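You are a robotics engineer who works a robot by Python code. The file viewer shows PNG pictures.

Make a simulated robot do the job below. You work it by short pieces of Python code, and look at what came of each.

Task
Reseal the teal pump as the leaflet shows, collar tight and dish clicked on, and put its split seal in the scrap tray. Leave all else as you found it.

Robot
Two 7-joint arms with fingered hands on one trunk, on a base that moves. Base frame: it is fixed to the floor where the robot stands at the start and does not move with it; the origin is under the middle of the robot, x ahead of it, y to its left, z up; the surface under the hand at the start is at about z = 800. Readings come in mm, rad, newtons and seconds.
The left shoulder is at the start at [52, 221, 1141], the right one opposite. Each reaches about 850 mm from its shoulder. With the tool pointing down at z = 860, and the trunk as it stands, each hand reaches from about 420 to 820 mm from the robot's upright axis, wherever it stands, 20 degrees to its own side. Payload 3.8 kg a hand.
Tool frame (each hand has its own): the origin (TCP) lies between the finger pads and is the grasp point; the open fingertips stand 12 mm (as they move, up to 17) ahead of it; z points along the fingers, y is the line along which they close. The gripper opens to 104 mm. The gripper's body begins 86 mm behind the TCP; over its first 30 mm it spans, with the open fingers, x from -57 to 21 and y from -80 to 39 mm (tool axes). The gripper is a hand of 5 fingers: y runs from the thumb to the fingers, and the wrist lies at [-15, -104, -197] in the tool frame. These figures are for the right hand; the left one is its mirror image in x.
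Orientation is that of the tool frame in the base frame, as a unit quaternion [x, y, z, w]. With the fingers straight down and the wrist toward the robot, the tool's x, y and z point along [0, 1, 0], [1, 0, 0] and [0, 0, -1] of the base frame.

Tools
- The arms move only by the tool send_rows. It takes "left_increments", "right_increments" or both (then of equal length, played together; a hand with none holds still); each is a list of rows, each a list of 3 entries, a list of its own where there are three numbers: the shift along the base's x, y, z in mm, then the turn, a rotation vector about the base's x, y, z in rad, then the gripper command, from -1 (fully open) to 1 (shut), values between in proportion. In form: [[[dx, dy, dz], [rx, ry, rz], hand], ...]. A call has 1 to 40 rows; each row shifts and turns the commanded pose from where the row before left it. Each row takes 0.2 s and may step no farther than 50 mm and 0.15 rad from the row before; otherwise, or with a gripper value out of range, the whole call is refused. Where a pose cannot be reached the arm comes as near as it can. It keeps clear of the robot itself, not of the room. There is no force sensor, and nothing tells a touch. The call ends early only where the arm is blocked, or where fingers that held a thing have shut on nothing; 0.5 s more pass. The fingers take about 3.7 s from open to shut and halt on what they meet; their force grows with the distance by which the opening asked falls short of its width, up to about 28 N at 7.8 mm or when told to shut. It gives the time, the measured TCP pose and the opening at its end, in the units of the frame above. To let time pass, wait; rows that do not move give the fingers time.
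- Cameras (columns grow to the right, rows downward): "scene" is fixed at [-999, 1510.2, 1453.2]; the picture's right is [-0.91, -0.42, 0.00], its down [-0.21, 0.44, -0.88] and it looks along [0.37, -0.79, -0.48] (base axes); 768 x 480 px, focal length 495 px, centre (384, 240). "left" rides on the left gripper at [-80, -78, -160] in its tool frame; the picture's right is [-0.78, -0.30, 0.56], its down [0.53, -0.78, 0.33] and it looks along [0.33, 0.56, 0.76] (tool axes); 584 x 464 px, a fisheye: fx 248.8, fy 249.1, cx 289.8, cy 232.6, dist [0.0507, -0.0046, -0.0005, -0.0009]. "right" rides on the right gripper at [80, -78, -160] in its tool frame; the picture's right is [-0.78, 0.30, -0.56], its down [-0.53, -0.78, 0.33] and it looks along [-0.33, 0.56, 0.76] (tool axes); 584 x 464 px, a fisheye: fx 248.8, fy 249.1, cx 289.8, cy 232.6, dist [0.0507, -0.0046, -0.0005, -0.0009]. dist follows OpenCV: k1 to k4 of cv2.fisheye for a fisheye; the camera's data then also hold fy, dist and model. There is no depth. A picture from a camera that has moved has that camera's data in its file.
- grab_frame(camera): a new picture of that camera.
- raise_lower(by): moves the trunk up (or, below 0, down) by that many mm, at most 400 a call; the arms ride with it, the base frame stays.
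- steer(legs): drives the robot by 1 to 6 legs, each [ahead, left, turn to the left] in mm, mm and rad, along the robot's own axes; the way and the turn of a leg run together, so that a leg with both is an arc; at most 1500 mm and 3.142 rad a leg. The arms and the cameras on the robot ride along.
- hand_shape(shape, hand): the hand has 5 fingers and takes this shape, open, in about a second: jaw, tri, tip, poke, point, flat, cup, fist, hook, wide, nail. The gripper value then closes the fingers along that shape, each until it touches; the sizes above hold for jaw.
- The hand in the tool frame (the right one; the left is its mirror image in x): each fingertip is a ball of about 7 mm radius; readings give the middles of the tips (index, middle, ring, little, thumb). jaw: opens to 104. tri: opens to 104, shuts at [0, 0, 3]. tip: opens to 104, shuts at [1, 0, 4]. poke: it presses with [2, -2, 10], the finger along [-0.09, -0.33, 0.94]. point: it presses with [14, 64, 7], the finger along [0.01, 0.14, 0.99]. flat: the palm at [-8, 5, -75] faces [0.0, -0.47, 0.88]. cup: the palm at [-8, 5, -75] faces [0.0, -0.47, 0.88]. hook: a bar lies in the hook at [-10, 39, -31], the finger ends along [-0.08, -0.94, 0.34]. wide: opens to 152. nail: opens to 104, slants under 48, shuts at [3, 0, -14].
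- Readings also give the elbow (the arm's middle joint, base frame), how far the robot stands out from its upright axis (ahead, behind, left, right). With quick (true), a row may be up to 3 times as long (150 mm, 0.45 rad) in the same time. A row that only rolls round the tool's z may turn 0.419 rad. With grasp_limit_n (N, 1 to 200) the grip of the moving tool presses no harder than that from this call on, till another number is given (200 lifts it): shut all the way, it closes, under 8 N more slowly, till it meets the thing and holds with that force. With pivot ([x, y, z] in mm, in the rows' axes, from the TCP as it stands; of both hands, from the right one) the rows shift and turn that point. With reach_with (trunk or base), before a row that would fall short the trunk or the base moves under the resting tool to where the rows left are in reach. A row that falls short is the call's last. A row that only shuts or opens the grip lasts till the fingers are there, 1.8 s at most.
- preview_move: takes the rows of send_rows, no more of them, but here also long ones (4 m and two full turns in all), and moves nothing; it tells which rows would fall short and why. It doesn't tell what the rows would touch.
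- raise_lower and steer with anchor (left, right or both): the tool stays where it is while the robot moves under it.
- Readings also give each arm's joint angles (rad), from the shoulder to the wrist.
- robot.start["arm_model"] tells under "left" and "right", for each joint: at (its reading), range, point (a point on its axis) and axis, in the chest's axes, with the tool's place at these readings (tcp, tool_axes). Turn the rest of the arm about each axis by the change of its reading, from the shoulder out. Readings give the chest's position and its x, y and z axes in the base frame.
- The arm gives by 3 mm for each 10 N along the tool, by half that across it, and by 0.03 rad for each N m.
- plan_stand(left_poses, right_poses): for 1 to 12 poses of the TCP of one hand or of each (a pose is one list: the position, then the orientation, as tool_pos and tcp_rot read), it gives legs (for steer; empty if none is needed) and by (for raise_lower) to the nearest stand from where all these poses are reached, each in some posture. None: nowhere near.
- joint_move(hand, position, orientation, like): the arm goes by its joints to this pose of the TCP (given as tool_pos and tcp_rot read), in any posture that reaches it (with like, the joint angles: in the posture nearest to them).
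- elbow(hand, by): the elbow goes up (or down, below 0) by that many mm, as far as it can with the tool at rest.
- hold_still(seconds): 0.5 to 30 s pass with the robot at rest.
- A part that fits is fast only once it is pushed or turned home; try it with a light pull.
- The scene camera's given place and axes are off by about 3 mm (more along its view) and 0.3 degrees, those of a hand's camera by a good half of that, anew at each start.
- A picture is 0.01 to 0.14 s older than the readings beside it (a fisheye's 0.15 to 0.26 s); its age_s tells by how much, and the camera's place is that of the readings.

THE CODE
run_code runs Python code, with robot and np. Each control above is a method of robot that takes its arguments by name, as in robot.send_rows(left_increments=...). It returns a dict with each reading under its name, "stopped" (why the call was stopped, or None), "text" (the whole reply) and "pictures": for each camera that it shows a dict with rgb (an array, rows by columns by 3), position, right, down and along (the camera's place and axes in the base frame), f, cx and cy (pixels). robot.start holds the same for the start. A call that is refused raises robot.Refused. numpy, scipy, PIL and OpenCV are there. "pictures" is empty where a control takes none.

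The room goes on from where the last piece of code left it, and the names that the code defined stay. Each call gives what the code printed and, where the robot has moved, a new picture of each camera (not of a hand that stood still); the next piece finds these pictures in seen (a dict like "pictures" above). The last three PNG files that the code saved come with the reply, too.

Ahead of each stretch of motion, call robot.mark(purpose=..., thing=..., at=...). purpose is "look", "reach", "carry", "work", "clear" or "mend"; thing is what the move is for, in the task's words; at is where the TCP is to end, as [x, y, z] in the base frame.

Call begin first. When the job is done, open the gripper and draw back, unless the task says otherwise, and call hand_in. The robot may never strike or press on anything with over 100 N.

Request:
begin()

```text
The code runs in /workdir/runs/start0.
time: 0.0
left_tool_pos: [468.3, 138.7, 1123.9]
left_tcp_rot: [0.708, 0.707, 0.0, 0.0]
left_gripper_width: 103.5
left_shape: jaw
left_fingertips: [[-6.3, 57.7, 2.5], [11.4, 59.0, 4.1], [28.1, 59.8, -0.2], [42.5, 57.1, -18.4], [-0.4, -58.7, 1.8]]
left_joint angles: [1.527, 0.728, -0.773, 2.082, 1.101, -1.97, 1.011]
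left_elbow: [283.3, 399.8, 1118.4]
right_tool_pos: [461.8, -181.3, 1061.9]
right_tcp_rot: [0.707, 0.707, 0.0, 0.0]
right_gripper_width: 103.7
right_shape: jaw
right_fingertips: [[6.2, 57.4, 2.9], [-10.7, 59.2, 4.2], [-27.2, 59.2, 0.2], [-42.9, 57.6, -18.6], [0.0, -59.1, 1.7]]
right_joint angles: [1.319, 0.953, -0.735, 2.224, -2.061, 1.798, -2.171]
right_elbow: [231.9, -448.0, 1087.4]
trunk travel left (down, up): [-220.0, 237.0]
robot x, y, heading: [-1.8, -5.2, 0.002]
stands out: [544.0, 316.0, 476.0, 524.0]
chest position: [13.6, 0.6, 1147.2]
chest axes: [[0.9891, 0.0, -0.1473], [0.0, 1.0, 0.0], [0.1473, 0.0, 0.9891]]
at 0 s; pictures: scene, right, left
```

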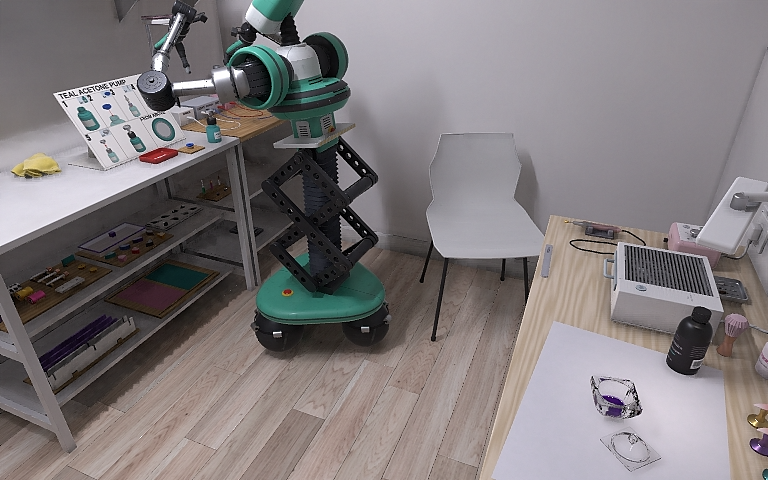

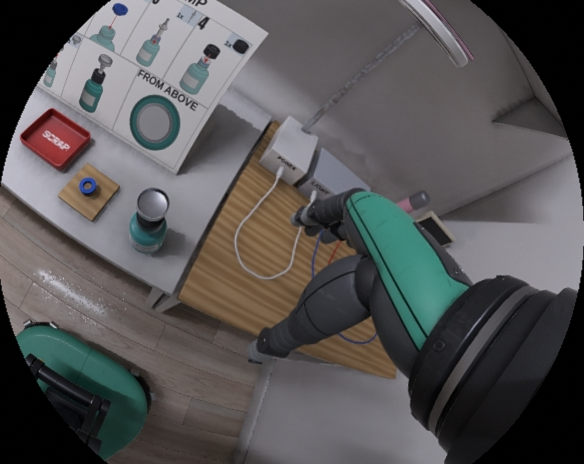

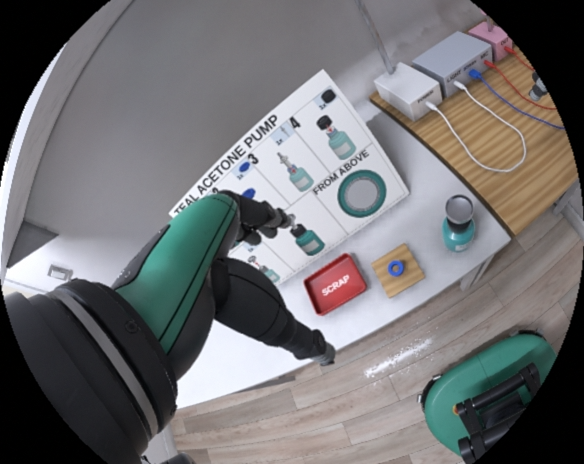

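```python
from PIL import Image
import cv2
print(robot.start.keys())
P=robot.start['pictures']
for k,v in P.items():
    print(k,{a:b for a,b in v.items() if a!='rgb'})
    Image.fromarray(v['rgb']).save(f'{k}0.png')
def crop(p,box,s,name):
    im=Image.fromarray(p['rgb']).crop(box)
    im=im.resize((im.width*s,im.height*s),Image.BICUBIC); im.save(name)
crop(P['scene'],(40,60,240,190),6,'a.png')
crop(P['right'],(0,0,290,280),4,'b.png')
crop(P['left'],(160,60,500,330),4,'c.png')
print(robot.start['arm_model'])
```

```text
dict_keys(['stopped', 'text', 'time', 'left_tool_pos', 'left_tcp_rot', 'left_gripper_width', 'left_shape', 'left_fingertips', 'left_joint angles', 'left_elbow', 'right_tool_pos', 'right_tcp_rot', 'right_gripper_width', 'right_shape', 'right_fingertips', 'right_joint angles', 'right_elbow', 'trunk travel left (down, up)', 'robot x, y, heading', 'stands out', 'chest position', 'chest axes', 'pictures', 'arm_model'])
scene {'position': array([-999. , 1510.2, 1453.2]), 'right': array([-0.9052, -0.425 ,  0.    ]), 'down': array([-0.2052,  0.4371, -0.8757]), 'along': array([ 0.3722, -0.7926, -0.4829]), 'f': 495.1, 'cx': 384.0, 'cy': 240.0, 'age_s': 0.02}
right {'position': array([ 384.4,  -99.5, 1222.8]), 'right': array([ 0.2959, -0.7762,  0.5569]), 'down': array([-0.7778, -0.5342, -0.3313]), 'along': array([ 0.5547, -0.3351, -0.7616]), 'f': 248.8, 'cx': 289.8, 'cy': 232.6, 'fy': 249.1, 'dist': array([ 0.0507, -0.0046, -0.0005, -0.0009]), 'model': 'fisheye', 'age_s': 0.17}
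left {'position': array([ 390.1,   57.3, 1283.3]), 'right': array([-0.2957, -0.7768, -0.556 ]), 'down': array([-0.7774,  0.5339, -0.3325]), 'along': array([ 0.5552,  0.3339, -0.7617]), 'f': 248.8, 'cx': 289.8, 'cy': 232.6, 'fy': 249.1, 'dist': array([ 0.0507, -0.0046, -0.0005, -0.0009]), 'model': 'fisheye', 'age_s': 0.192}
{'left': {'at': [1.52751, 0.7278, -0.77318, 2.08253, 1.10078, -1.97013, 1.01055], 'range': [[-1.15192, 2.96706], [-0.40143, 2.56563], [-2.56563, 2.56563], [0.03491, 2.51327], [-2.86234, 2.86234], [-2.00713, 2.00713], [-3.00197, 3.00197]], 'point': [[39.7, 152.1, 0.2], [39.7, 221.1, 0.2], [105.0, 279.4, -2.6], [272.1, 399.9, 11.4], [305.5, 327.6, 85.9], [320.3, 153.6, 224.6], [359.5, 153.6, 186.0]], 'axis': [[0.0, -1.0, 0.0], [0.0429, 0.0, 0.9991], [-0.746, -0.6652, 0.0321], [0.4456, -0.5344, -0.7182], [-0.0663, 0.7804, -0.6218], [-0.5941, -0.5315, -0.6038], [-0.7128, 0.0, 0.7013]], 'slides': [False, False, False, False, False, False, False], 'tcp': [452.6, 138.6, 44.9], 'tool_axes': [[-0.0001, 1.0, -0.0001], [0.9891, 0.0002, 0.1472], [0.1472, -0.0001, -0.9891]]}, 'right': {'at': [1.31877, 0.95208, -0.73409, 2.2239, -2.06141, 1.79839, -2.17171], 'range': [[-1.15192, 2.96706], [-0.40143, 2.56563], [-2.56563, 2.56563], [0.03491, 2.51327], [-2.86234, 2.86234], [-2.00713, 2.00713], [-3.00197, 3.00197]], 'point': [[39.7, -152.1, 0.2], [39.7, -221.1, 0.2], [88.9, -292.5, -12.4], [224.8, -447.5, -24.7], [274.5, -375.3, 40.2], [324.7, -196.1, 163.0], [363.9, -196.1, 124.4]], 'axis': [[0.0, -1.0, 0.0], [-0.2492, 0.0, -0.9685], [0.5617, -0.8147, -0.1445], [-0.4188, -0.4306, 0.7995], [0.2254, 0.8036, 0.5508], [-0.5786, 0.5653, -0.588], [0.7128, 0.0001, -0.7014]], 'slides': [False, False, False, False, False, False, False], 'tcp': [457.1, -181.1, -16.7], 'tool_axes':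 [[-0.0002, 1.0, 0.0], [0.9891, 0.0002, 0.1472], [0.1472, 0.0, -0.9891]]}}
at 0 s; pictures: a.png, b.png, c.png
```

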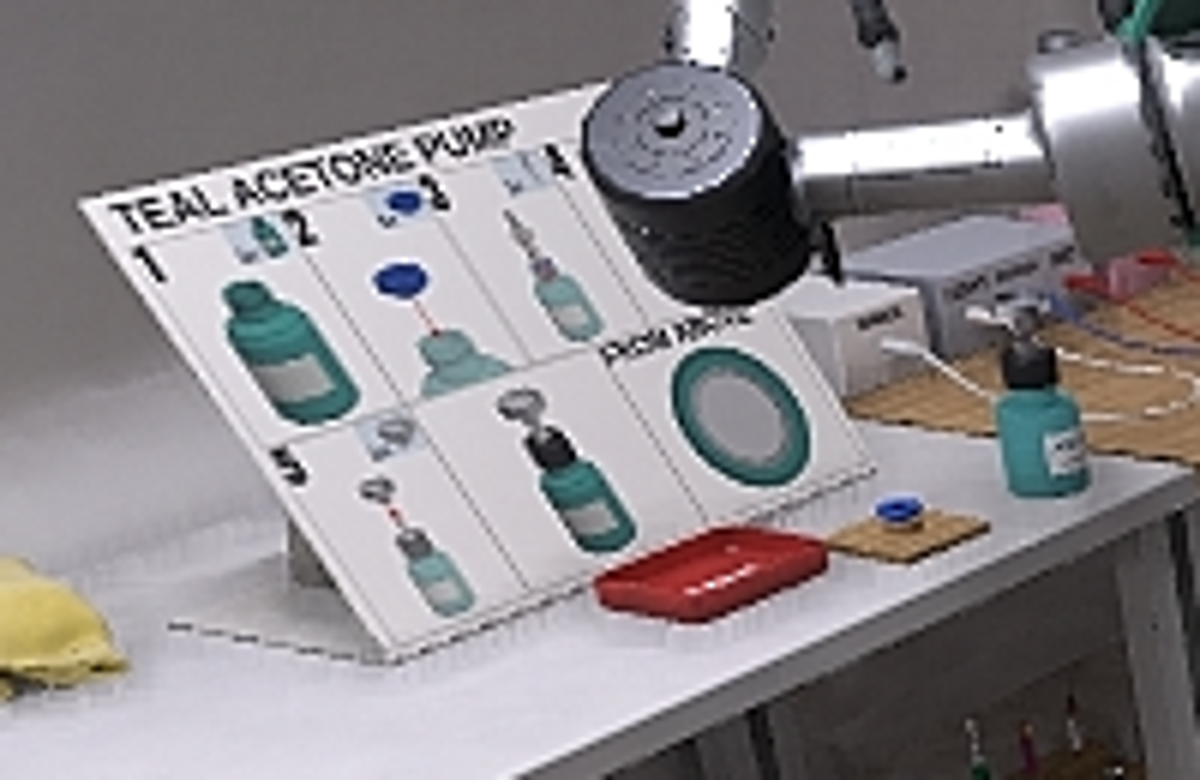

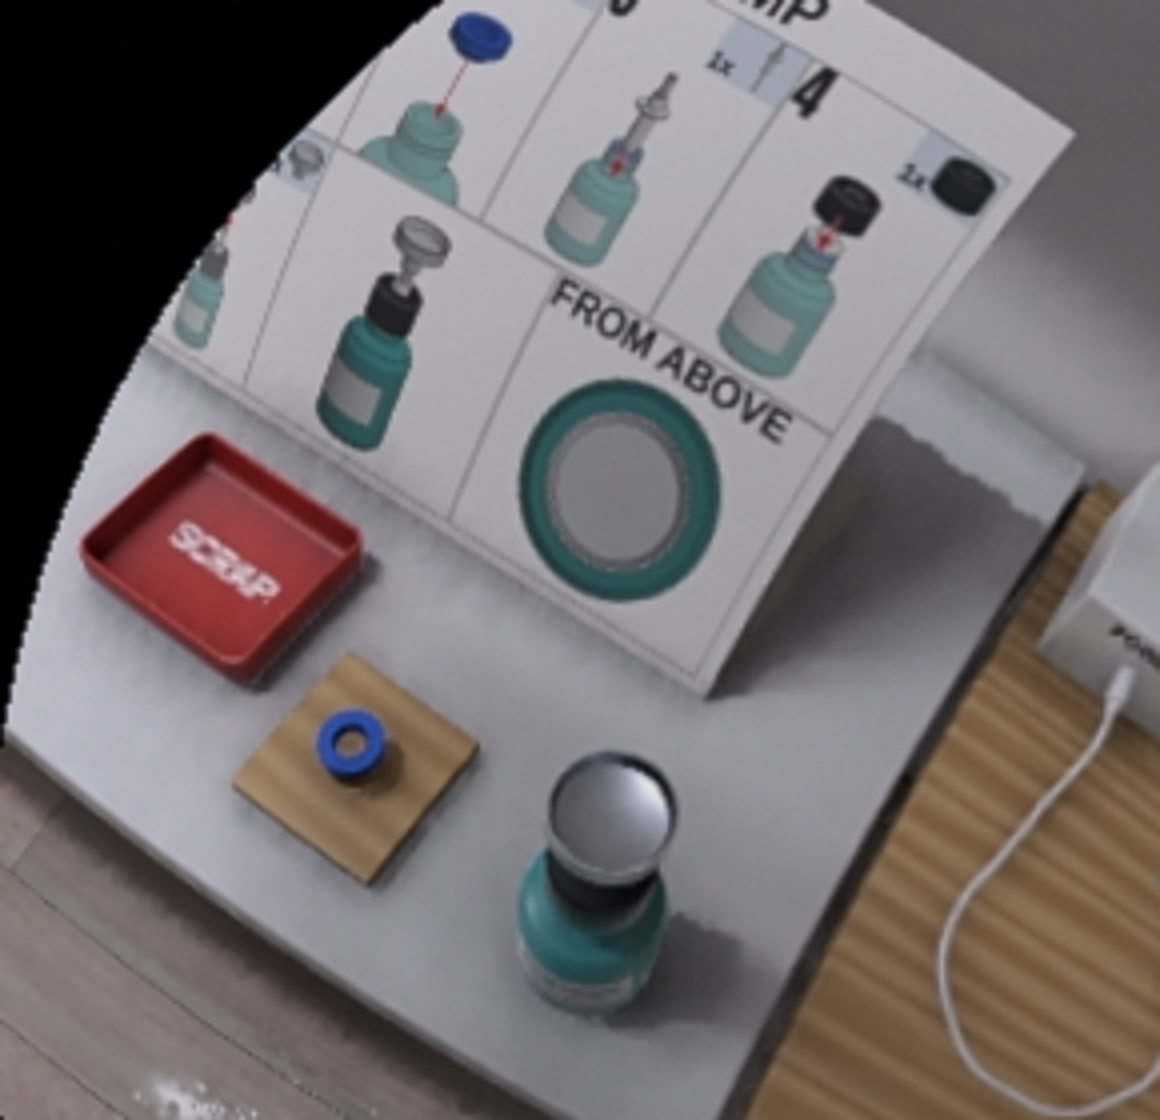

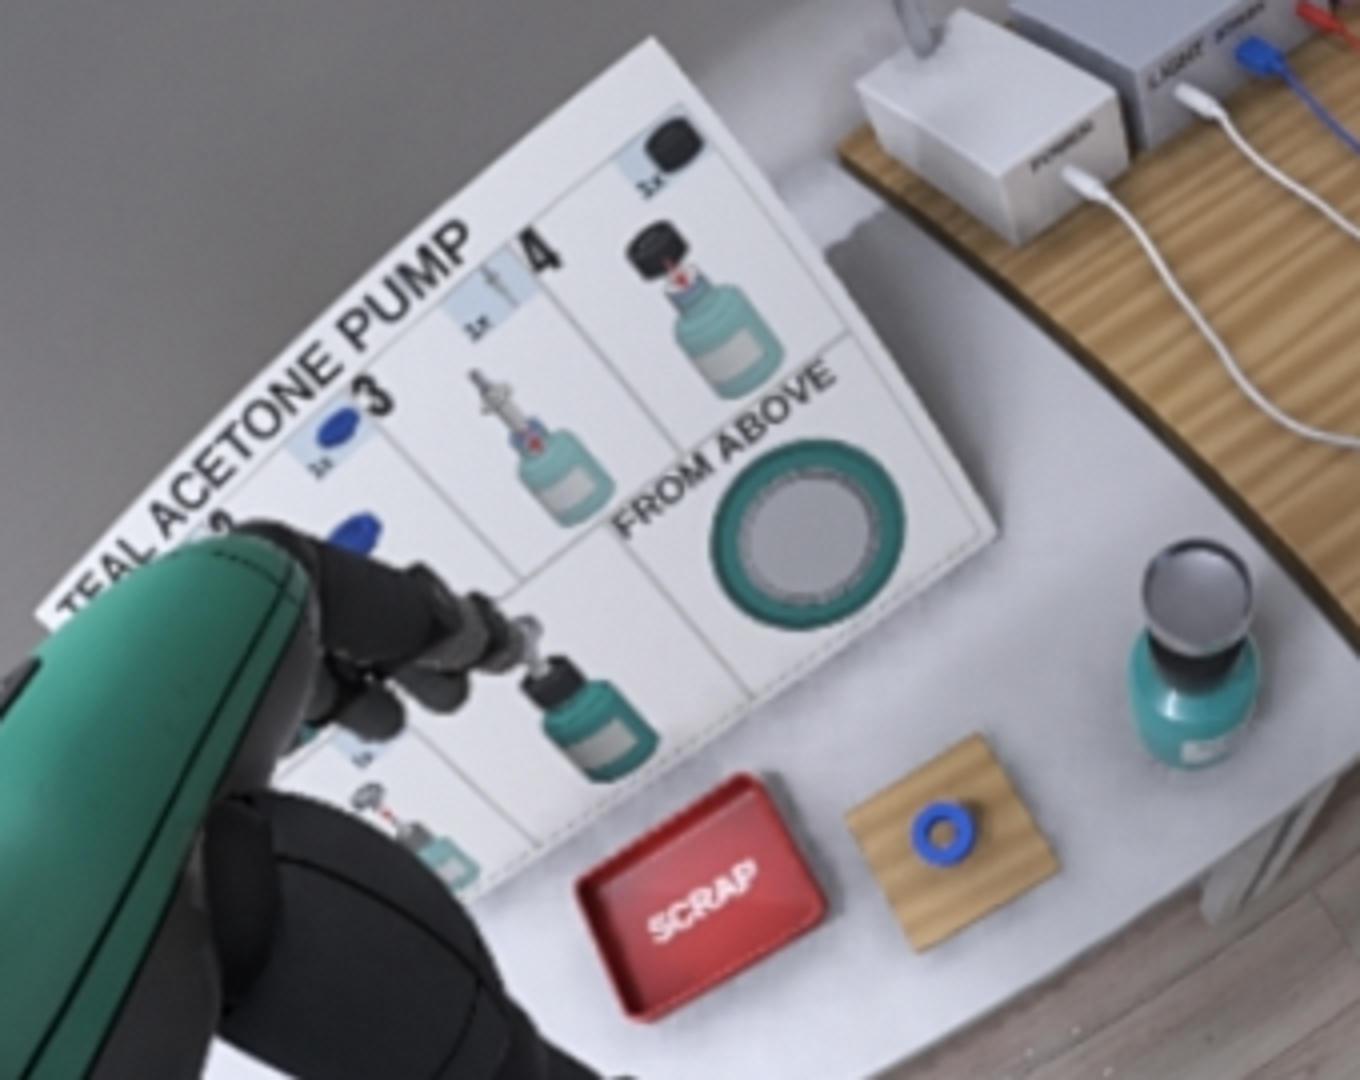

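```python
from scipy.spatial.transform import Rotation as Rot
from scipy.optimize import least_squares
def camR(p):
    R=np.array([p['right'],p['down'],p['along']],float).T
    U,S,Vt=np.linalg.svd(R); return U@Vt
def proj(p,X):
    X=np.atleast_2d(np.array(X,float)); c=(X-p['position'])@camR(p)
    if p.get('model')=='fisheye':
        r=np.hypot(c[:,0],c[:,1])+1e-12; th=np.arctan2(r,c[:,2]); k=p['dist']
        td=th*(1+k[0]*th**2+k[1]*th**4+k[2]*th**6+k[3]*th**8)
        return np.stack([p['cx']+p['f']*td*c[:,0]/r,p['cy']+p['fy']*td*c[:,1]/r],1)
    return np.stack([p['cx']+p['f']*c[:,0]/c[:,2],p['cy']+p['f']*c[:,1]/c[:,2]],1)
def ray(p,uv):
    u,v=uv
    if p.get('model')=='fisheye':
        x=(u-p['cx'])/p['f'];y=(v-p['cy'])/p['fy'];td=np.hypot(x,y)+1e-12;k=p['dist'];th=td
        for i in range(20): th=td/(1+k[0]*th**2+k[1]*th**4+k[2]*th**6+k[3]*th**8)
        d=np.array([np.sin(th)*x/td,np.sin(th)*y/td,np.cos(th)])
    else:
        d=np.array([(u-p['cx'])/p['f'],(v-p['cy'])/p['f'],1]);d/=np.linalg.norm(d)
    return camR(p)@d
def tri(obs):
    A=np.zeros((3,3));b=np.zeros(3)
    for p,uv in obs:
        d=ray(p,uv);M=np.eye(3)-np.outer(d,d);A+=M;b+=M@p['position']
    X=np.linalg.solve(A,b)
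    r=least_squares(lambda X:np.concatenate([proj(p,X)[0]-uv for p,uv in obs]),X)
    return r.x.round(1),r.fun.round(1)
def onz(p,uv,z):
    d=ray(p,uv);return (p['position']+d*(z-p['position'][2])/d[2]).round(1)
def view(p,X,f=1500,size=(900,900),name=None,up=(0,0,1)):
    a=np.array(X,float)-p['position'];a/=np.linalg.norm(a)
    r=np.cross(a,up);r/=np.linalg.norm(r);d=np.cross(a,r)
    W,H=size;uu,vv=np.meshgrid(np.arange(W),np.arange(H))
    D=((uu-W/2)/f)[...,None]*r+((vv-H/2)/f)[...,None]*d+a
    uv=proj(p,p['position']+D.reshape(-1,3)*100).reshape(H,W,2).astype(np.float32)
    im=cv2.remap(np.ascontiguousarray(p['rgb']),uv[...,0],uv[...,1],cv2.INTER_CUBIC)
    q=dict(rgb=im,position=np.array(p['position']),right=r,down=d,along=a,f=f,cx=W/2,cy=H/2)
    if name: Image.fromarray(im).save(name)
    return q
S0,R0,L0=P['scene'],P['right'],P['left']
s=lambda u,v:(40+(u+.5)/6-.5,60+(v+.5)/6-.5)
r=lambda u,v:((u+.5)/4-.5,(v+.5)/4-.5)
l=lambda u,v:(160+(u+.5)/4-.5,60+(v+.5)/4-.5)
print('seal top',tri([(S0,s(899,505)),(R0,r(351,742)),(L0,l(943,833))]))
print('dish top',tri([(S0,s(1024,303)),(R0,r(613,811)),(L0,l(1197,592))]))
print('board c far right',tri([(R0,r(479,746)),(L0,l(979,733))]))
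print('board c near right',tri([(S0,s(990,523)),(R0,r(369,883)),(L0,l(1061,866))]))
print('board c near left',tri([(S0,s(905,556)),(R0,r(233,781)),(L0,l(919,951))]))
print('board c far left',tri([(R0,r(351,652)),(L0,l(846,818))]))
print('leaflet lower right',tri([(S0,s(876,470)),(R0,r(708,696)),(L0,l(998,533))]))
print('leaflet top right',tri([(R0,r(1075,132)),(L0,l(652,36))]))
print('leaflet top left',tri([(S0,s(78,203)),(L0,l(34,611))]))
print('tray far right',tri([(R0,r(362,535)),(L0,l(748,770)),(S0,s(735,527))]))
print('tray near right',tri([(R0,r(242,667)),(L0,l(828,905)),(S0,s(829,545))]))
print('tray near left',tri([(R0,r(80,545)),(L0,l(637,1023)),(S0,s(693,595))]))
print('tray far left',tri([(R0,r(208,432)),(L0,l(573,882)),(S0,s(594,578))]))
```

```text
seal top (array([523.2,  86.5, 827.1]), array([ 3. ,  0.5, -0. , -0.2, -1.2, -0.4]))
dish top (array([514.3, -43.5, 936.6]), array([ 1.9, -0.2, -0.1,  0.1, -0.8, -0.3]))
board c far right (array([559.6,  46.6, 812.7]), array([-0.3,  0.3, -0.2, -0.4]))
board c near right (array([485. ,  47.1, 809.9]), array([ 2.8,  0.1, -0. , -0.2, -1.1, -0.4]))
board c near left (array([484.5, 124.5, 809.9]), array([ 3.2,  0.2,  0. ,  0. , -1.6, -0.5]))
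board c far left (array([559.5, 123.9, 812.3]), array([-0.6,  0.6, -0.4, -0.9]))
leaflet lower right (array([651.9, -18.4, 804.4]), array([ 2.9,  0.5, -0.2, -0.1, -1.4, -0.6]))
leaflet top right (array([ 791.8,  -11.8, 1067.1]), array([-0.4,  0.3, -0.2, -0.6]))
leaflet top left (array([ 787.8,  412.5, 1062.1]), array([ 0.9,  1.8, -1.3, -0.7]))
tray far right (array([605.1, 158.3, 823.1]), array([ 0.3,  0.4, -1.5, -0.2,  1.7,  0.1]))
tray near right (array([522.7, 152.7, 820.7]), array([ 0.4,  0.1, -1.7, -0.1,  2.8,  0.2]))
tray near left (array([517.4, 268.5, 821.7]), array([-0.1,  0.4, -2.3, -1.1,  3.2,  0.9]))
tray far left (array([603.1, 273.6, 820.4]), array([ 0.1, -0.4, -1.1, -0.4,  2.2,  1.2]))
at 0 s; pictures: none, as the robot has not moved
```

```python
B0=np.array([514,-43,870.])
va=view(S0,B0,f=10000,size=(600,900));vb=view(R0,B0,f=3200,size=(600,900));vc=view(L0,B0,f=3500,size=(600,900))
Image.fromarray(np.hstack([va['rgb'],vb['rgb'],vc['rgb']])).save('a.png')
# leaflet rectified
def rect(p,o,ex,ey,W,H,sc):
    uu,vv=np.meshgrid(np.arange(int(W*sc))/sc,np.arange(int(H*sc))/sc)
    X=o+uu[...,None]*ex+vv[...,None]*ey
    uv=proj(p,X.reshape(-1,3)).reshape(*uu.shape,2).astype(np.float32)
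    return cv2.remap(np.ascontiguousarray(p['rgb']),uv[...,0],uv[...,1],cv2.INTER_CUBIC)
tl=np.array([787.8,412.5,1066]);trr=np.array([791.8,-11.8,1067]);br=np.array([651.9,-18.4,804.4])
ex=(trr-tl)/np.linalg.norm(trr-tl);ey=(br-trr)/np.linalg.norm(br-trr)
Image.fromarray(rect(R0,tl,ex,ey,430,300,3.5)).save('b.png')
Image.fromarray(rect(S0,tl,ex,ey,430,300,3.5)).save('c.png')
```

```text
at 0 s; pictures: a.png, b.png, c.png
```

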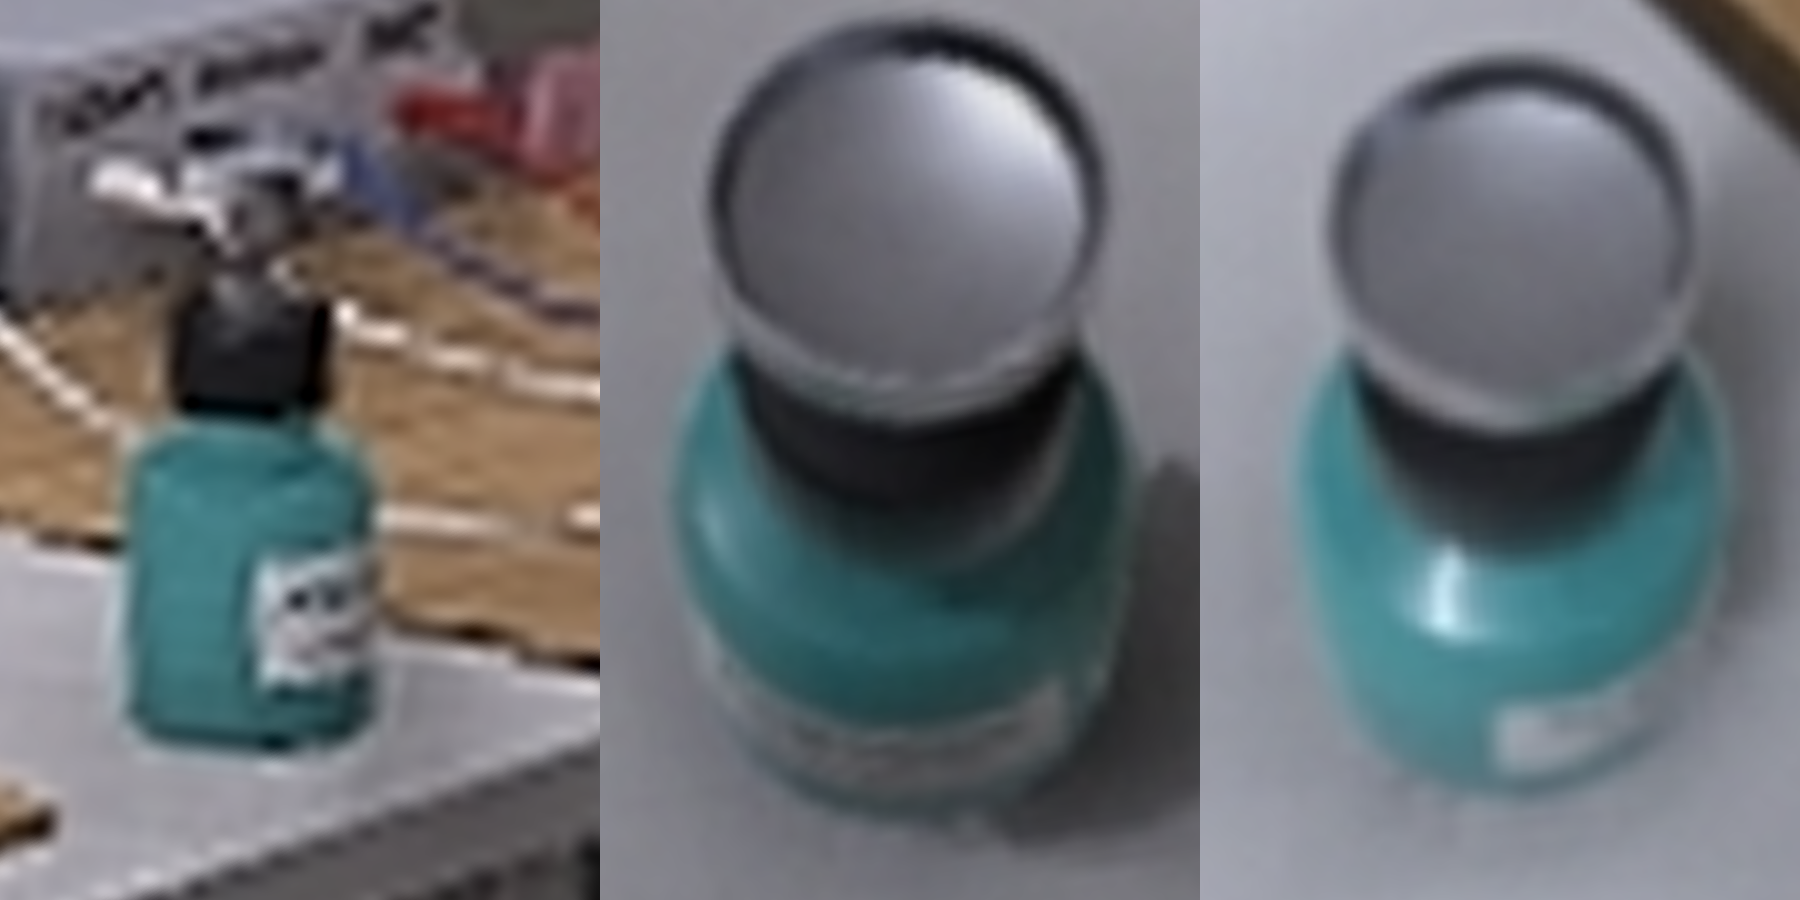

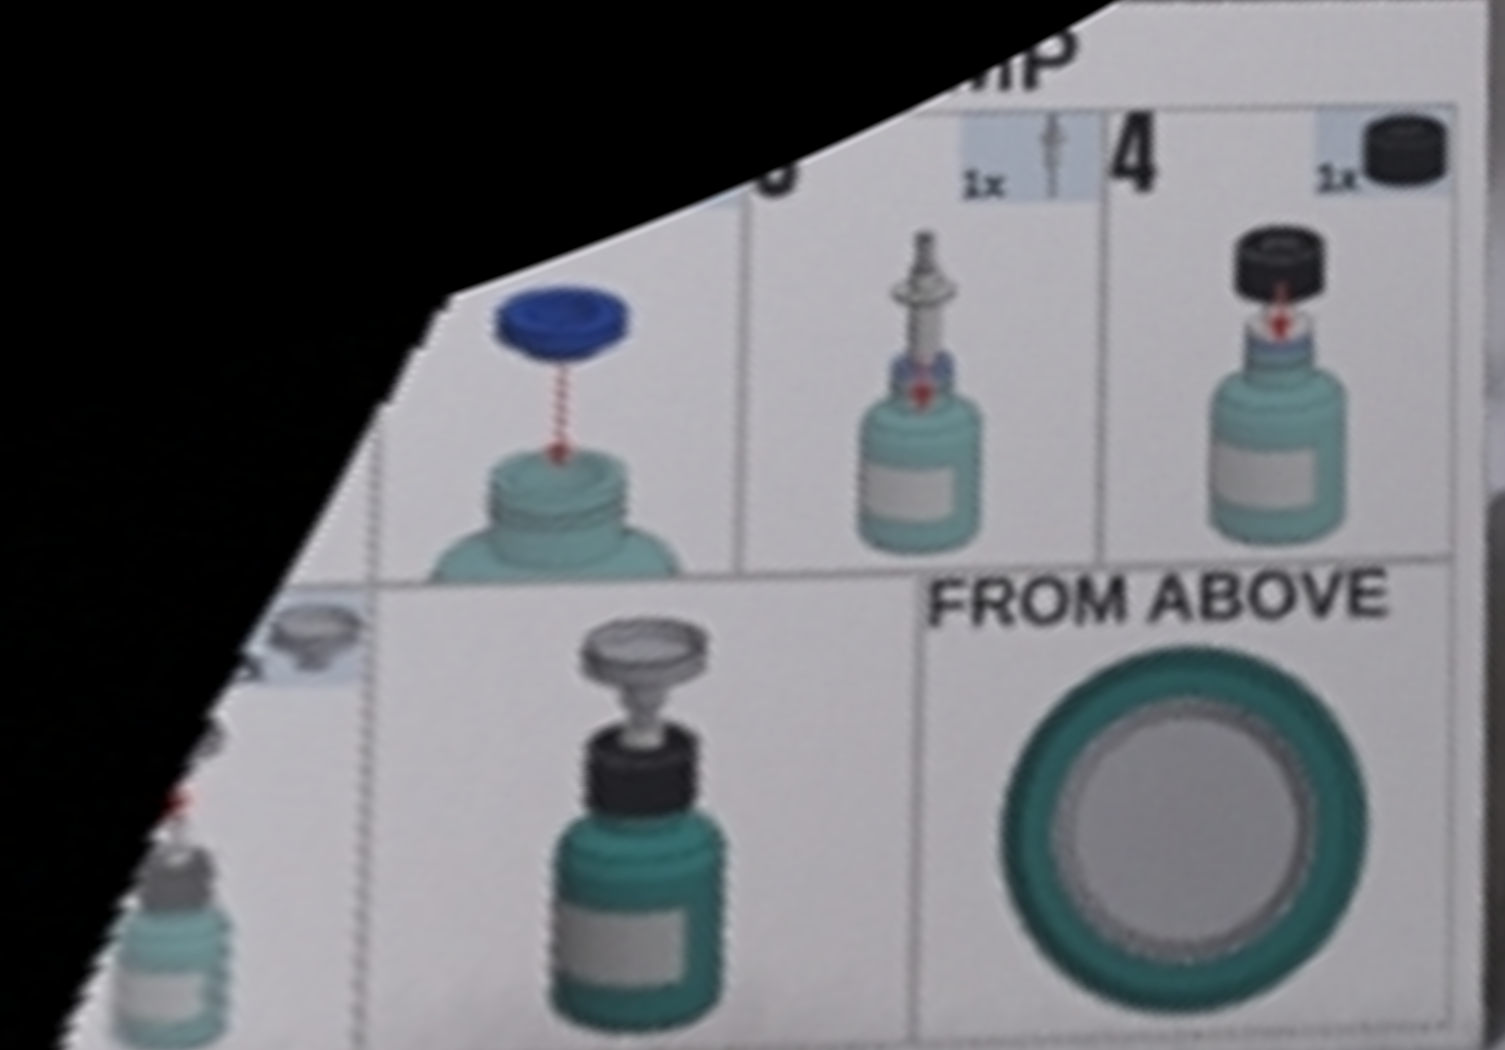

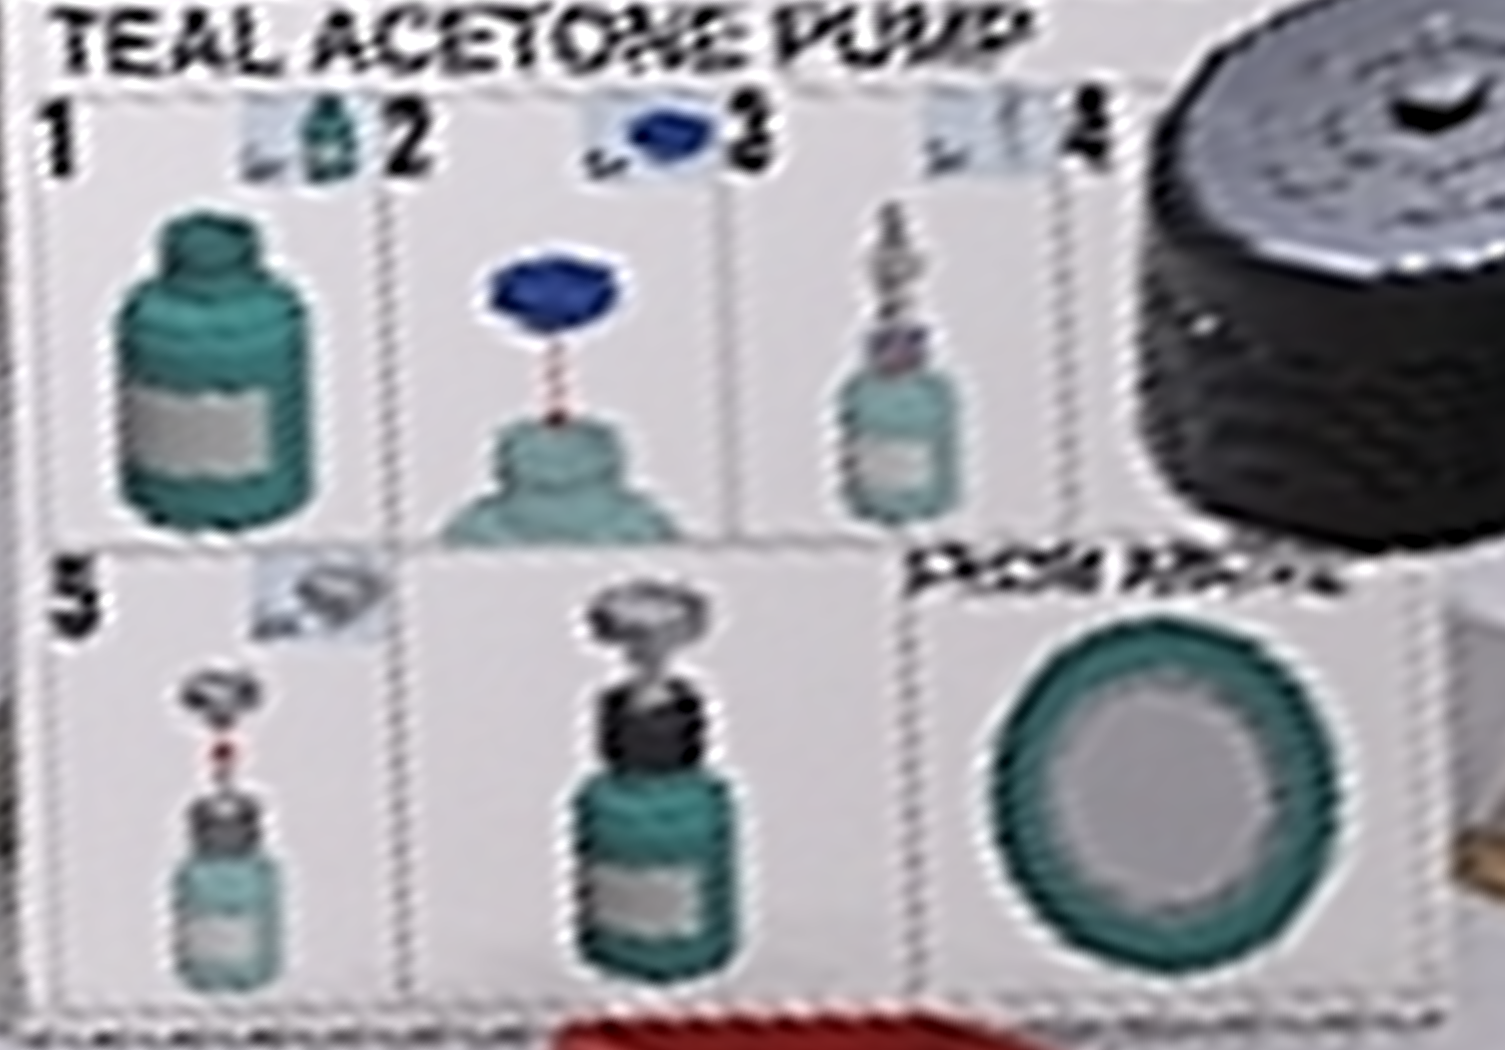

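```python
from PIL import ImageDraw
def ortho(p,z,x0,x1,y0,y1,sc,grid=50):
    im=rect(p,np.array([x1,y1,z],float),np.array([0,-1.,0]),np.array([-1.,0,0]),y1-y0,x1-x0,sc)
    I=Image.fromarray(im);d=ImageDraw.Draw(I)
    for x in range(int(np.ceil(x0/grid)*grid),int(x1),grid):
        d.line([(0,(x1-x)*sc),(I.width,(x1-x)*sc)],fill=(255,255,0));d.text((2,(x1-x)*sc),str(x),fill=(255,0,0))
    for y in range(int(np.ceil(y0/grid)*grid),int(y1),grid):
        d.line([((y1-y)*sc,0),((y1-y)*sc,I.height)],fill=(255,255,0));d.text(((y1-y)*sc+2,2),str(y),fill=(255,0,0))
    return I
ortho(L0,803,380,900,-400,450,2).save('a.png')
ortho(R0,803,380,900,-400,450,2).save('b.png')
print('wood corner',tri([(R0,r(1090,483)),(L0,l(838,150))]))
print('power box corner',tri([(R0,(260,161)),(L0,l(1003,176))]))
print('plug',tri([(R0,r(1122,685)),(L0,l(1082,182))]))
AM=robot.start['arm_model']
def fk(side,q,st):
    m=AM[side];R=np.eye(3);t=np.zeros(3);pts=[]
    for i in range(7):
        a=np.array(m['axis'][i]);a=a/np.linalg.norm(a);p=np.array(m['point'][i])
        pts.append(R@p+t)
        Ri=Rot.from_rotvec(a*(q[i]-m['at'][i])).as_matrix()
        t=t+R@(p-Ri@p);R=R@Ri
    C=np.array(st['chest axes']).T;c=np.array(st['chest position'])
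    return c+C@(R@np.array(m['tcp'])+t),C@R@np.array(m['tool_axes']).T,[c+C@p for p in pts]
print(fk('left',robot.start['left_joint angles'],robot.start))
Rdown=np.array([[0,1,0],[1,0,0],[0,0,-1.]]).T
def Rz(d): return Rot.from_euler('z',d,degrees=True).as_matrix()
def down(psi): return Rz(psi)@Rdown
def side(az,tilt):
    a,t=np.radians([az,tilt]);z=np.array([np.cos(a)*np.cos(t),np.sin(a)*np.cos(t),-np.sin(t)]);y=np.array([np.sin(a),-np.cos(a),0]);return np.array([np.cross(y,z),y,z]).T
def ik(sd,p,R,q0,st,w=0.3):
    rg=np.array(AM[sd]['range'])
    def f(q):
        P_,R_,_=fk(sd,q,st);return np.r_[P_-p,200*Rot.from_matrix(R_@R.T).as_rotvec(),w*(q-q0)]
    o=least_squares(f,np.clip(q0,rg[:,0]+.021,rg[:,1]-.021),bounds=(rg[:,0]+.02,rg[:,1]-.02))
    return o.x,np.linalg.norm(o.fun[:6])
st=robot.start
for sgn in (1,-1):
    q=np.array(st['left_joint angles'])
    for psi in range(0,sgn*200,sgn*20):
        q,e=ik('left',np.array([514,-43,895]),down(psi),q,st);print(psi,q.round(2),round(e,1),fk('left',q,st)[2][3].round())
for az in (60,75,90,105,120):
    q,e=ik('right',np.array([514,-43,847]),side(az,20),np.array(st['right_joint angles']),st);pts=fk('right',q,st)[2];print(az,q.round(2),round(e,1),pts[3].round(),pts[5].round())
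```

```text
wood corner (array([ 967.9, -113.2,  808.7]), array([ 0.5, -0.3,  0.2,  0.6]))
power box corner (array([ 802.8, -149.2,  836.6]), array([ 6.4, -4.5,  2.1,  7.9]))
plug (array([ 787.6, -191.8,  839.4]), array([-0.4,  0.3, -0.1, -0.5]))
(array([ 467.98371364,  139.30630353, 1124.77799027]), array([[-9.07305192e-04,  1.00000052e+00, -8.74598629e-04],
       [ 9.99999318e-01,  9.93006527e-04, -7.65121133e-04],
       [-7.48528620e-04, -8.75338249e-04, -1.00000070e+00]]), [array([  52.89673,  152.7    , 1141.55001]), array([  52.89673,  221.7    , 1141.55001]), array([ 117.05474492,  280.01307083, 1129.13132873]), array([ 284.36459662,  400.54918265, 1118.28827384]), array([ 328.46646394,  328.29574438, 1187.04635252]), array([ 363.73675772,  154.35466344, 1322.07801666]), array([ 396.78957973,  154.35168328, 1278.0989344 ])])
0 [ 1.28  0.3  -1.27  1.77  0.55 -1.63  1.27] 0.0 [ 317.  281. 1028.]
20 [ 1.28  0.18 -1.26  1.67  0.48 -1.86  1.54] 0.0 [ 321.  245. 1025.]
40 [ 1.39  0.08 -1.36  1.51  0.61 -1.99  1.89] 0.0 [ 333.  215. 1053.]
60 [ 1.6  -0.02 -1.58  1.3   0.99 -1.99  2.28] 0.0 [ 342.  185. 1108.]
80 [ 1.71 -0.15 -1.72  1.06  1.29 -1.99  2.55] 0.0 [ 337.  150. 1134.]
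100 [ 1.76 -0.28 -1.87  0.78  1.59 -1.99  2.75] 0.0 [ 326.  114. 1145.]
120 [ 1.79 -0.38 -2.07  0.53  1.93 -1.99  2.92] 4.3 [ 315.   89. 1145.]
140 [ 1.78 -0.38 -2.27  0.37  2.29 -1.99  2.98] 33.2 [ 316.   92. 1140.]
160 [ 1.73 -0.38 -2.55  0.21  2.66 -1.99  2.98] 74.6 [ 318.   98. 1121.]
180 [ 1.64 -0.37 -2.55  0.05  2.73 -1.99  2.98] 125.8 [ 317.  101. 1097.]
0 [ 1.28  0.3  -1.27  1.77  0.55 -1.63  1.27] 0.0 [ 317.  281. 1028.]
-20 [ 1.28  0.4  -1.25  1.82  0.68 -1.41  0.94] 0.0 [ 310.  311. 1031.]
-40 [ 1.28  0.47 -1.22  1.79  0.89 -1.22  0.54] 0.0 [ 304.  328. 1034.]
-60 [ 1.27  0.47 -1.17  1.69  1.16 -1.14  0.06] 0.0 [ 303.  330. 1034.]
-80 [ 1.26  0.42 -1.12  1.54  1.4  -1.2  -0.44] 0.0 [ 308.  315. 1031.]
-100 [ 1.29  0.32 -1.08  1.34  1.58 -1.36 -0.87] 0.0 [ 318.  288. 1035.]
-120 [ 1.35  0.19 -1.08  1.11  1.67 -1.56 -1.26] 0.0 [ 330.  250. 1049.]
-140 [ 1.43  0.03 -1.11  0.83  1.7  -1.76 -1.64] 0.0 [ 337.  204. 1070.]
-160 [ 1.53 -0.17 -1.18  0.48  1.67 -1.94 -2.07] 0.0 [ 333.  144. 1099.]
-180 [ 1.68 -0.36 -1.96  0.19  2.28 -1.99 -2.54] 7.0 [ 315.   92. 1120.]
60 [-0.1   0.02 -0.2   2.06 -2.84  0.55 -2.12] 0.0 [   9. -219.  851.] [ 328. -156.  900.]
75 [ 0.11  0.49 -0.38  1.97 -2.41  0.44 -2.08] 0.0 [  71. -348.  878.] [ 364. -200.  900.]
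90 [ 0.26  0.57 -0.4   1.81 -1.73  0.56 -2.67] 0.0 [ 109. -368.  894.] [ 409. -233.  900.]
105 [ 0.37  0.4  -0.27  1.6  -1.57  0.98 -2.98] 0.7 [ 142. -327.  883.] [ 462. -254.  901.]
120 [ 0.53  0.36 -0.29  1.45 -1.57  1.24 -2.98] 24.9 [ 183. -316.  896.] [ 505. -253.  923.]
at 0 s; pictures: a.png, b.png
```

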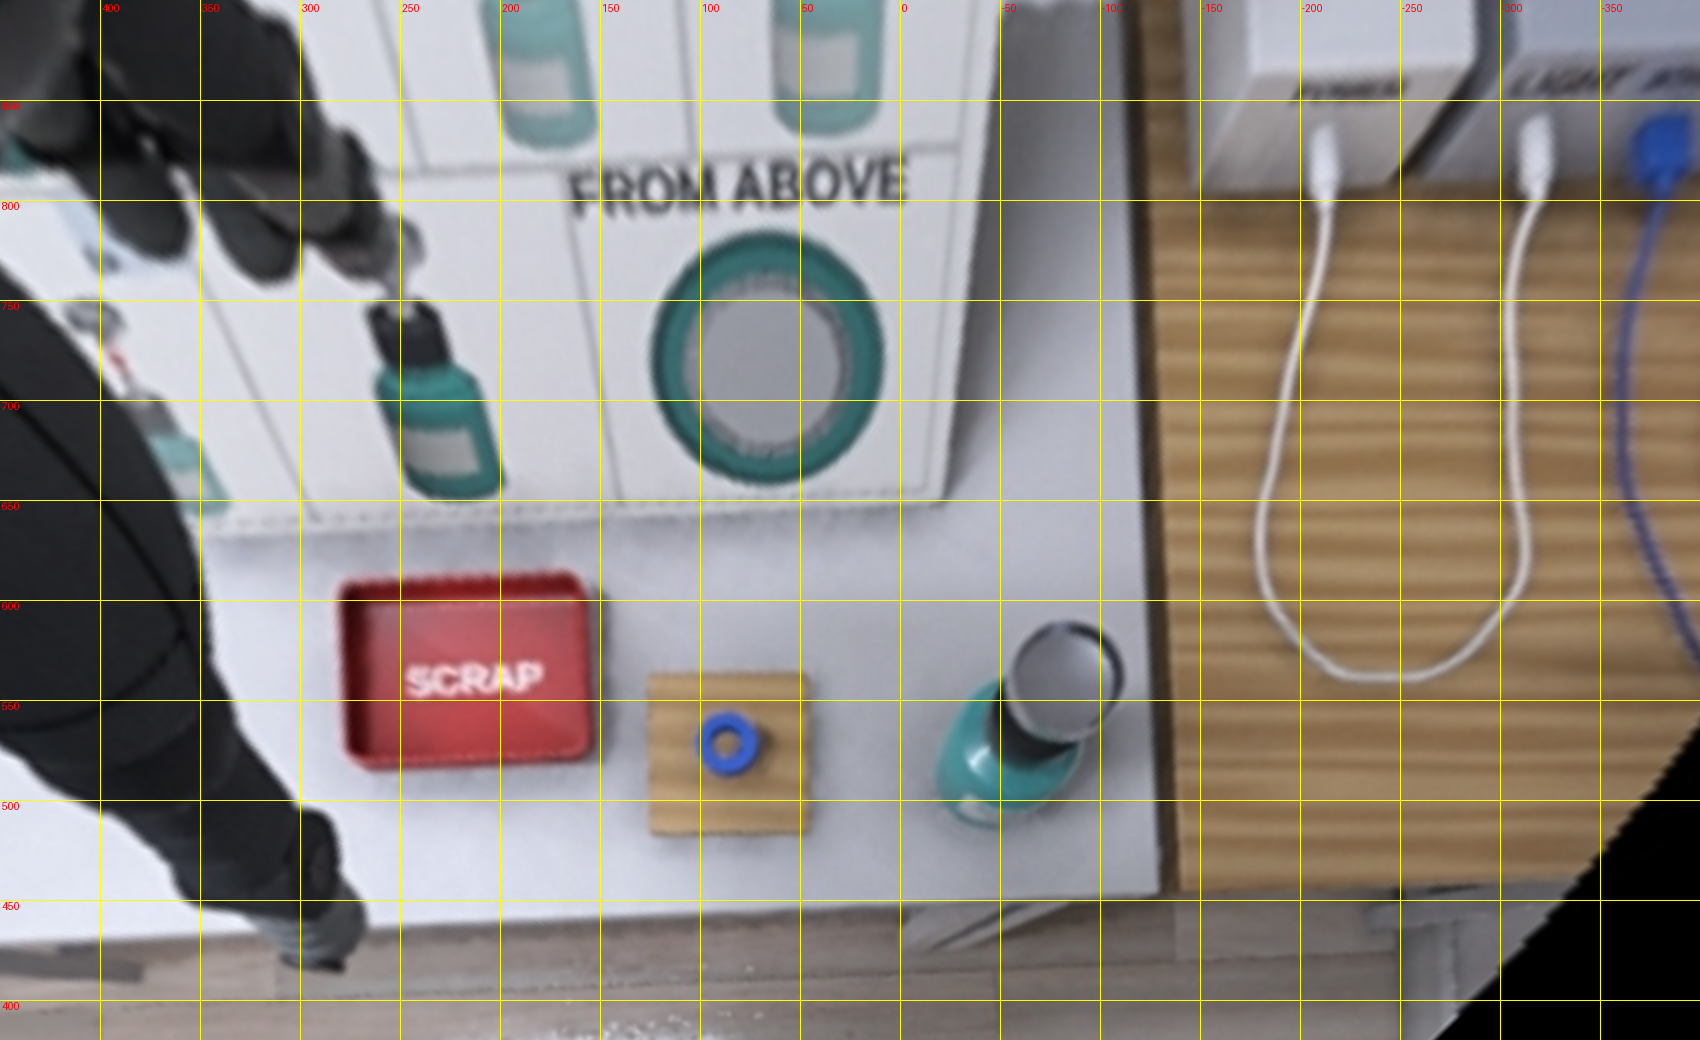

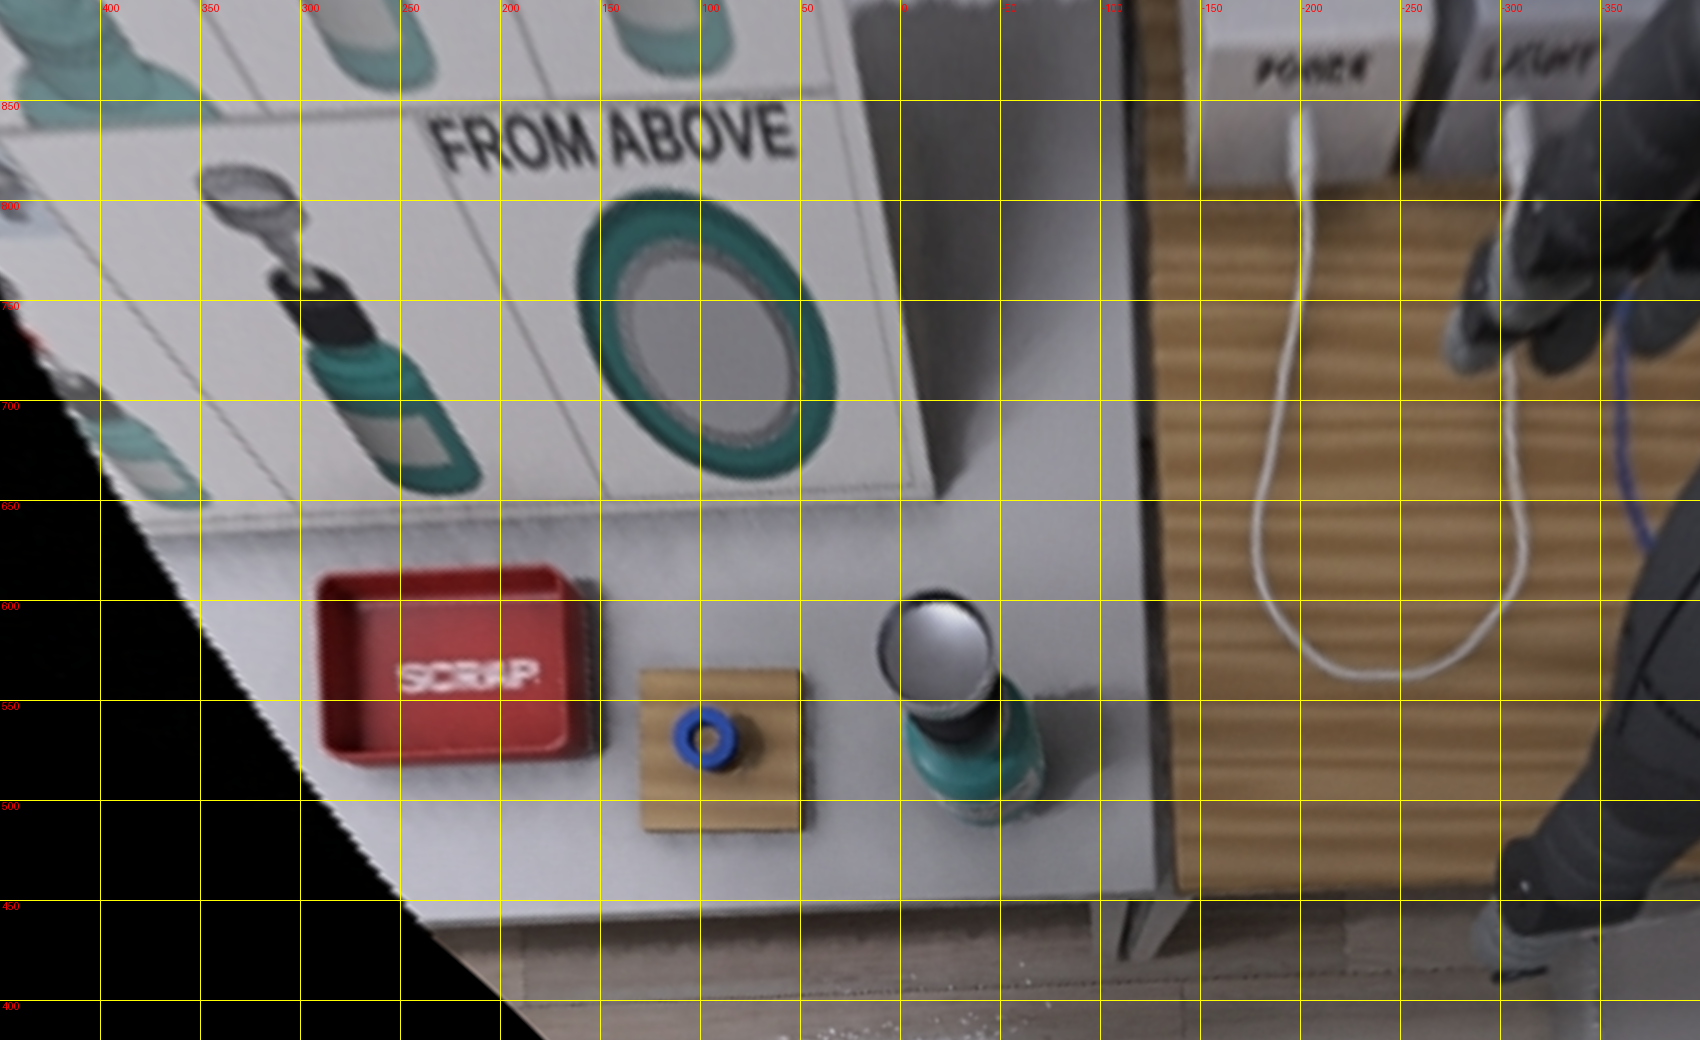

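```python
last=robot.start
def meas(sd,r=None):
    r=r or last;return np.array(r[sd+'_tool_pos'],float),Rot.from_quat(r[sd+'_tcp_rot']).as_matrix()
cmd={sd:list(meas(sd))+[-1.0] for sd in('left','right')}
G=lambda w:float(np.clip(1-2*w/104,-1,1))
def plan(sd,wps,v=35,w=0.12,n=None,g=None,blend=0,ease=True):
    """poses along waypoints [(p,R),...], corners rounded, eased"""
    p0,R0_,g0=cmd[sd];g=g0 if g is None else g
    Ps=[np.array(p0,float)];Rs=[R0_]
    for p,R in wps:
        p=np.array(p,float);R=Rs[-1] if R is None else R
        pa,Ra=Ps[-1],Rs[-1];rv=Rot.from_matrix(R@Ra.T).as_rotvec()
        m=max(1,int(np.ceil(20*max(np.linalg.norm(p-pa)/v,np.linalg.norm(rv)/w))))
        for i in range(1,m+1):
            Ps.append(pa+(p-pa)*i/m);Rs.append(Rot.from_rotvec(rv*i/m).as_matrix()@Ra)
    Ps=np.array(Ps);N=len(Ps)
    if blend:
        Q=Ps.copy()
        for i in range(N):
            k=min(int(blend*20),i,N-1-i);Q[i]=Ps[i-k:i+k+1].mean(0)
        Ps=Q
    n0=int(np.ceil((N-1)/20))+(2 if ease and N>45 else 0);n=max(n or 0,n0,1)
    wt=np.ones(n)
    if ease and n>=5: wt[[0,-1]]=.33;wt[[1,-2]]=.7
    s_=np.cumsum(wt)/wt.sum()*(N-1);out=[]
    for a in s_:
        i=min(int(a),N-2);f=a-i
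        out.append((Ps[i]*(1-f)+Ps[i+1]*f,Rot.from_rotvec(f*Rot.from_matrix(Rs[i+1]@Rs[i].T).as_rotvec()).as_matrix()@Rs[i],g))
    return out
def torows(sd,poses):
    p,R,_=cmd[sd];rows=[]
    for q,Q,g in poses:
        rows.append([(q-p).tolist(),Rot.from_matrix(Q@R.T).as_rotvec().tolist(),float(g)]);p,R=q,Q
    return rows
def pack(L,R):
    d={}
    n=max(len(L or []),len(R or []))
    for sd,ps in(('left',L),('right',R)):
        if ps: d[sd+'_increments']=torows(sd,ps+[ps[-1]]*(n-len(ps)))
    return d
def status(r=None):
    r=r or last
    for sd in('left','right'):
        p,R=meas(sd,r)
        print(sd,p,'err',(p-cmd[sd][0]).round(1),'rot',Rot.from_matrix(R@cmd[sd][1].T).as_rotvec().round(3),'w',r[sd+'_gripper_width'],'q',r[sd+'_joint angles'])
    print('t',r['time'],'stopped',r['stopped'])
def go(L=None,R=None,quiet=False,**kw):
    global last
    last=robot.send_rows(**pack(L,R),**kw)
    if L: cmd['left']=list(L[-1])
    if R: cmd['right']=list(R[-1])
    if not quiet: status()
    if last['stopped']:
        print(last['text']);raise RuntimeError('stopped')
    return last
def prev(L=None,R=None): print(robot.preview_move(**pack(L,R))['text'])
def grip(sd,g,n=1): return [(cmd[sd][0],cmd[sd][1],g)]*n
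BX=np.array([514.5,-43.5])
RH=side(85,20);PH=np.r_[BX,848]
Rp=plan('right',[(PH-RH[:,2]*75+[0,0,5],RH)])
Lp=plan('left',[(np.r_[BX,1000],down(-60))],n=len(Rp),g=G(66))
print(len(Rp));prev(Lp,Rp)
```

```text
13
every row is in reach
left fingertips at the last pose, as now bent (base frame): [[538.0, -97.0, 998.0], [553.0, -89.0, 997.0], [568.0, -82.0, 1001.0], [579.0, -72.0, 1020.0], [484.0, 7.0, 999.0]]
right fingertips at the last pose, as now bent (base frame): [[567.0, -114.0, 884.0], [568.0, -119.0, 868.0], [567.0, -128.0, 853.0], [563.0, -151.0, 846.0], [450.0, -107.0, 879.0]]
at 0 s; pictures: scene
```

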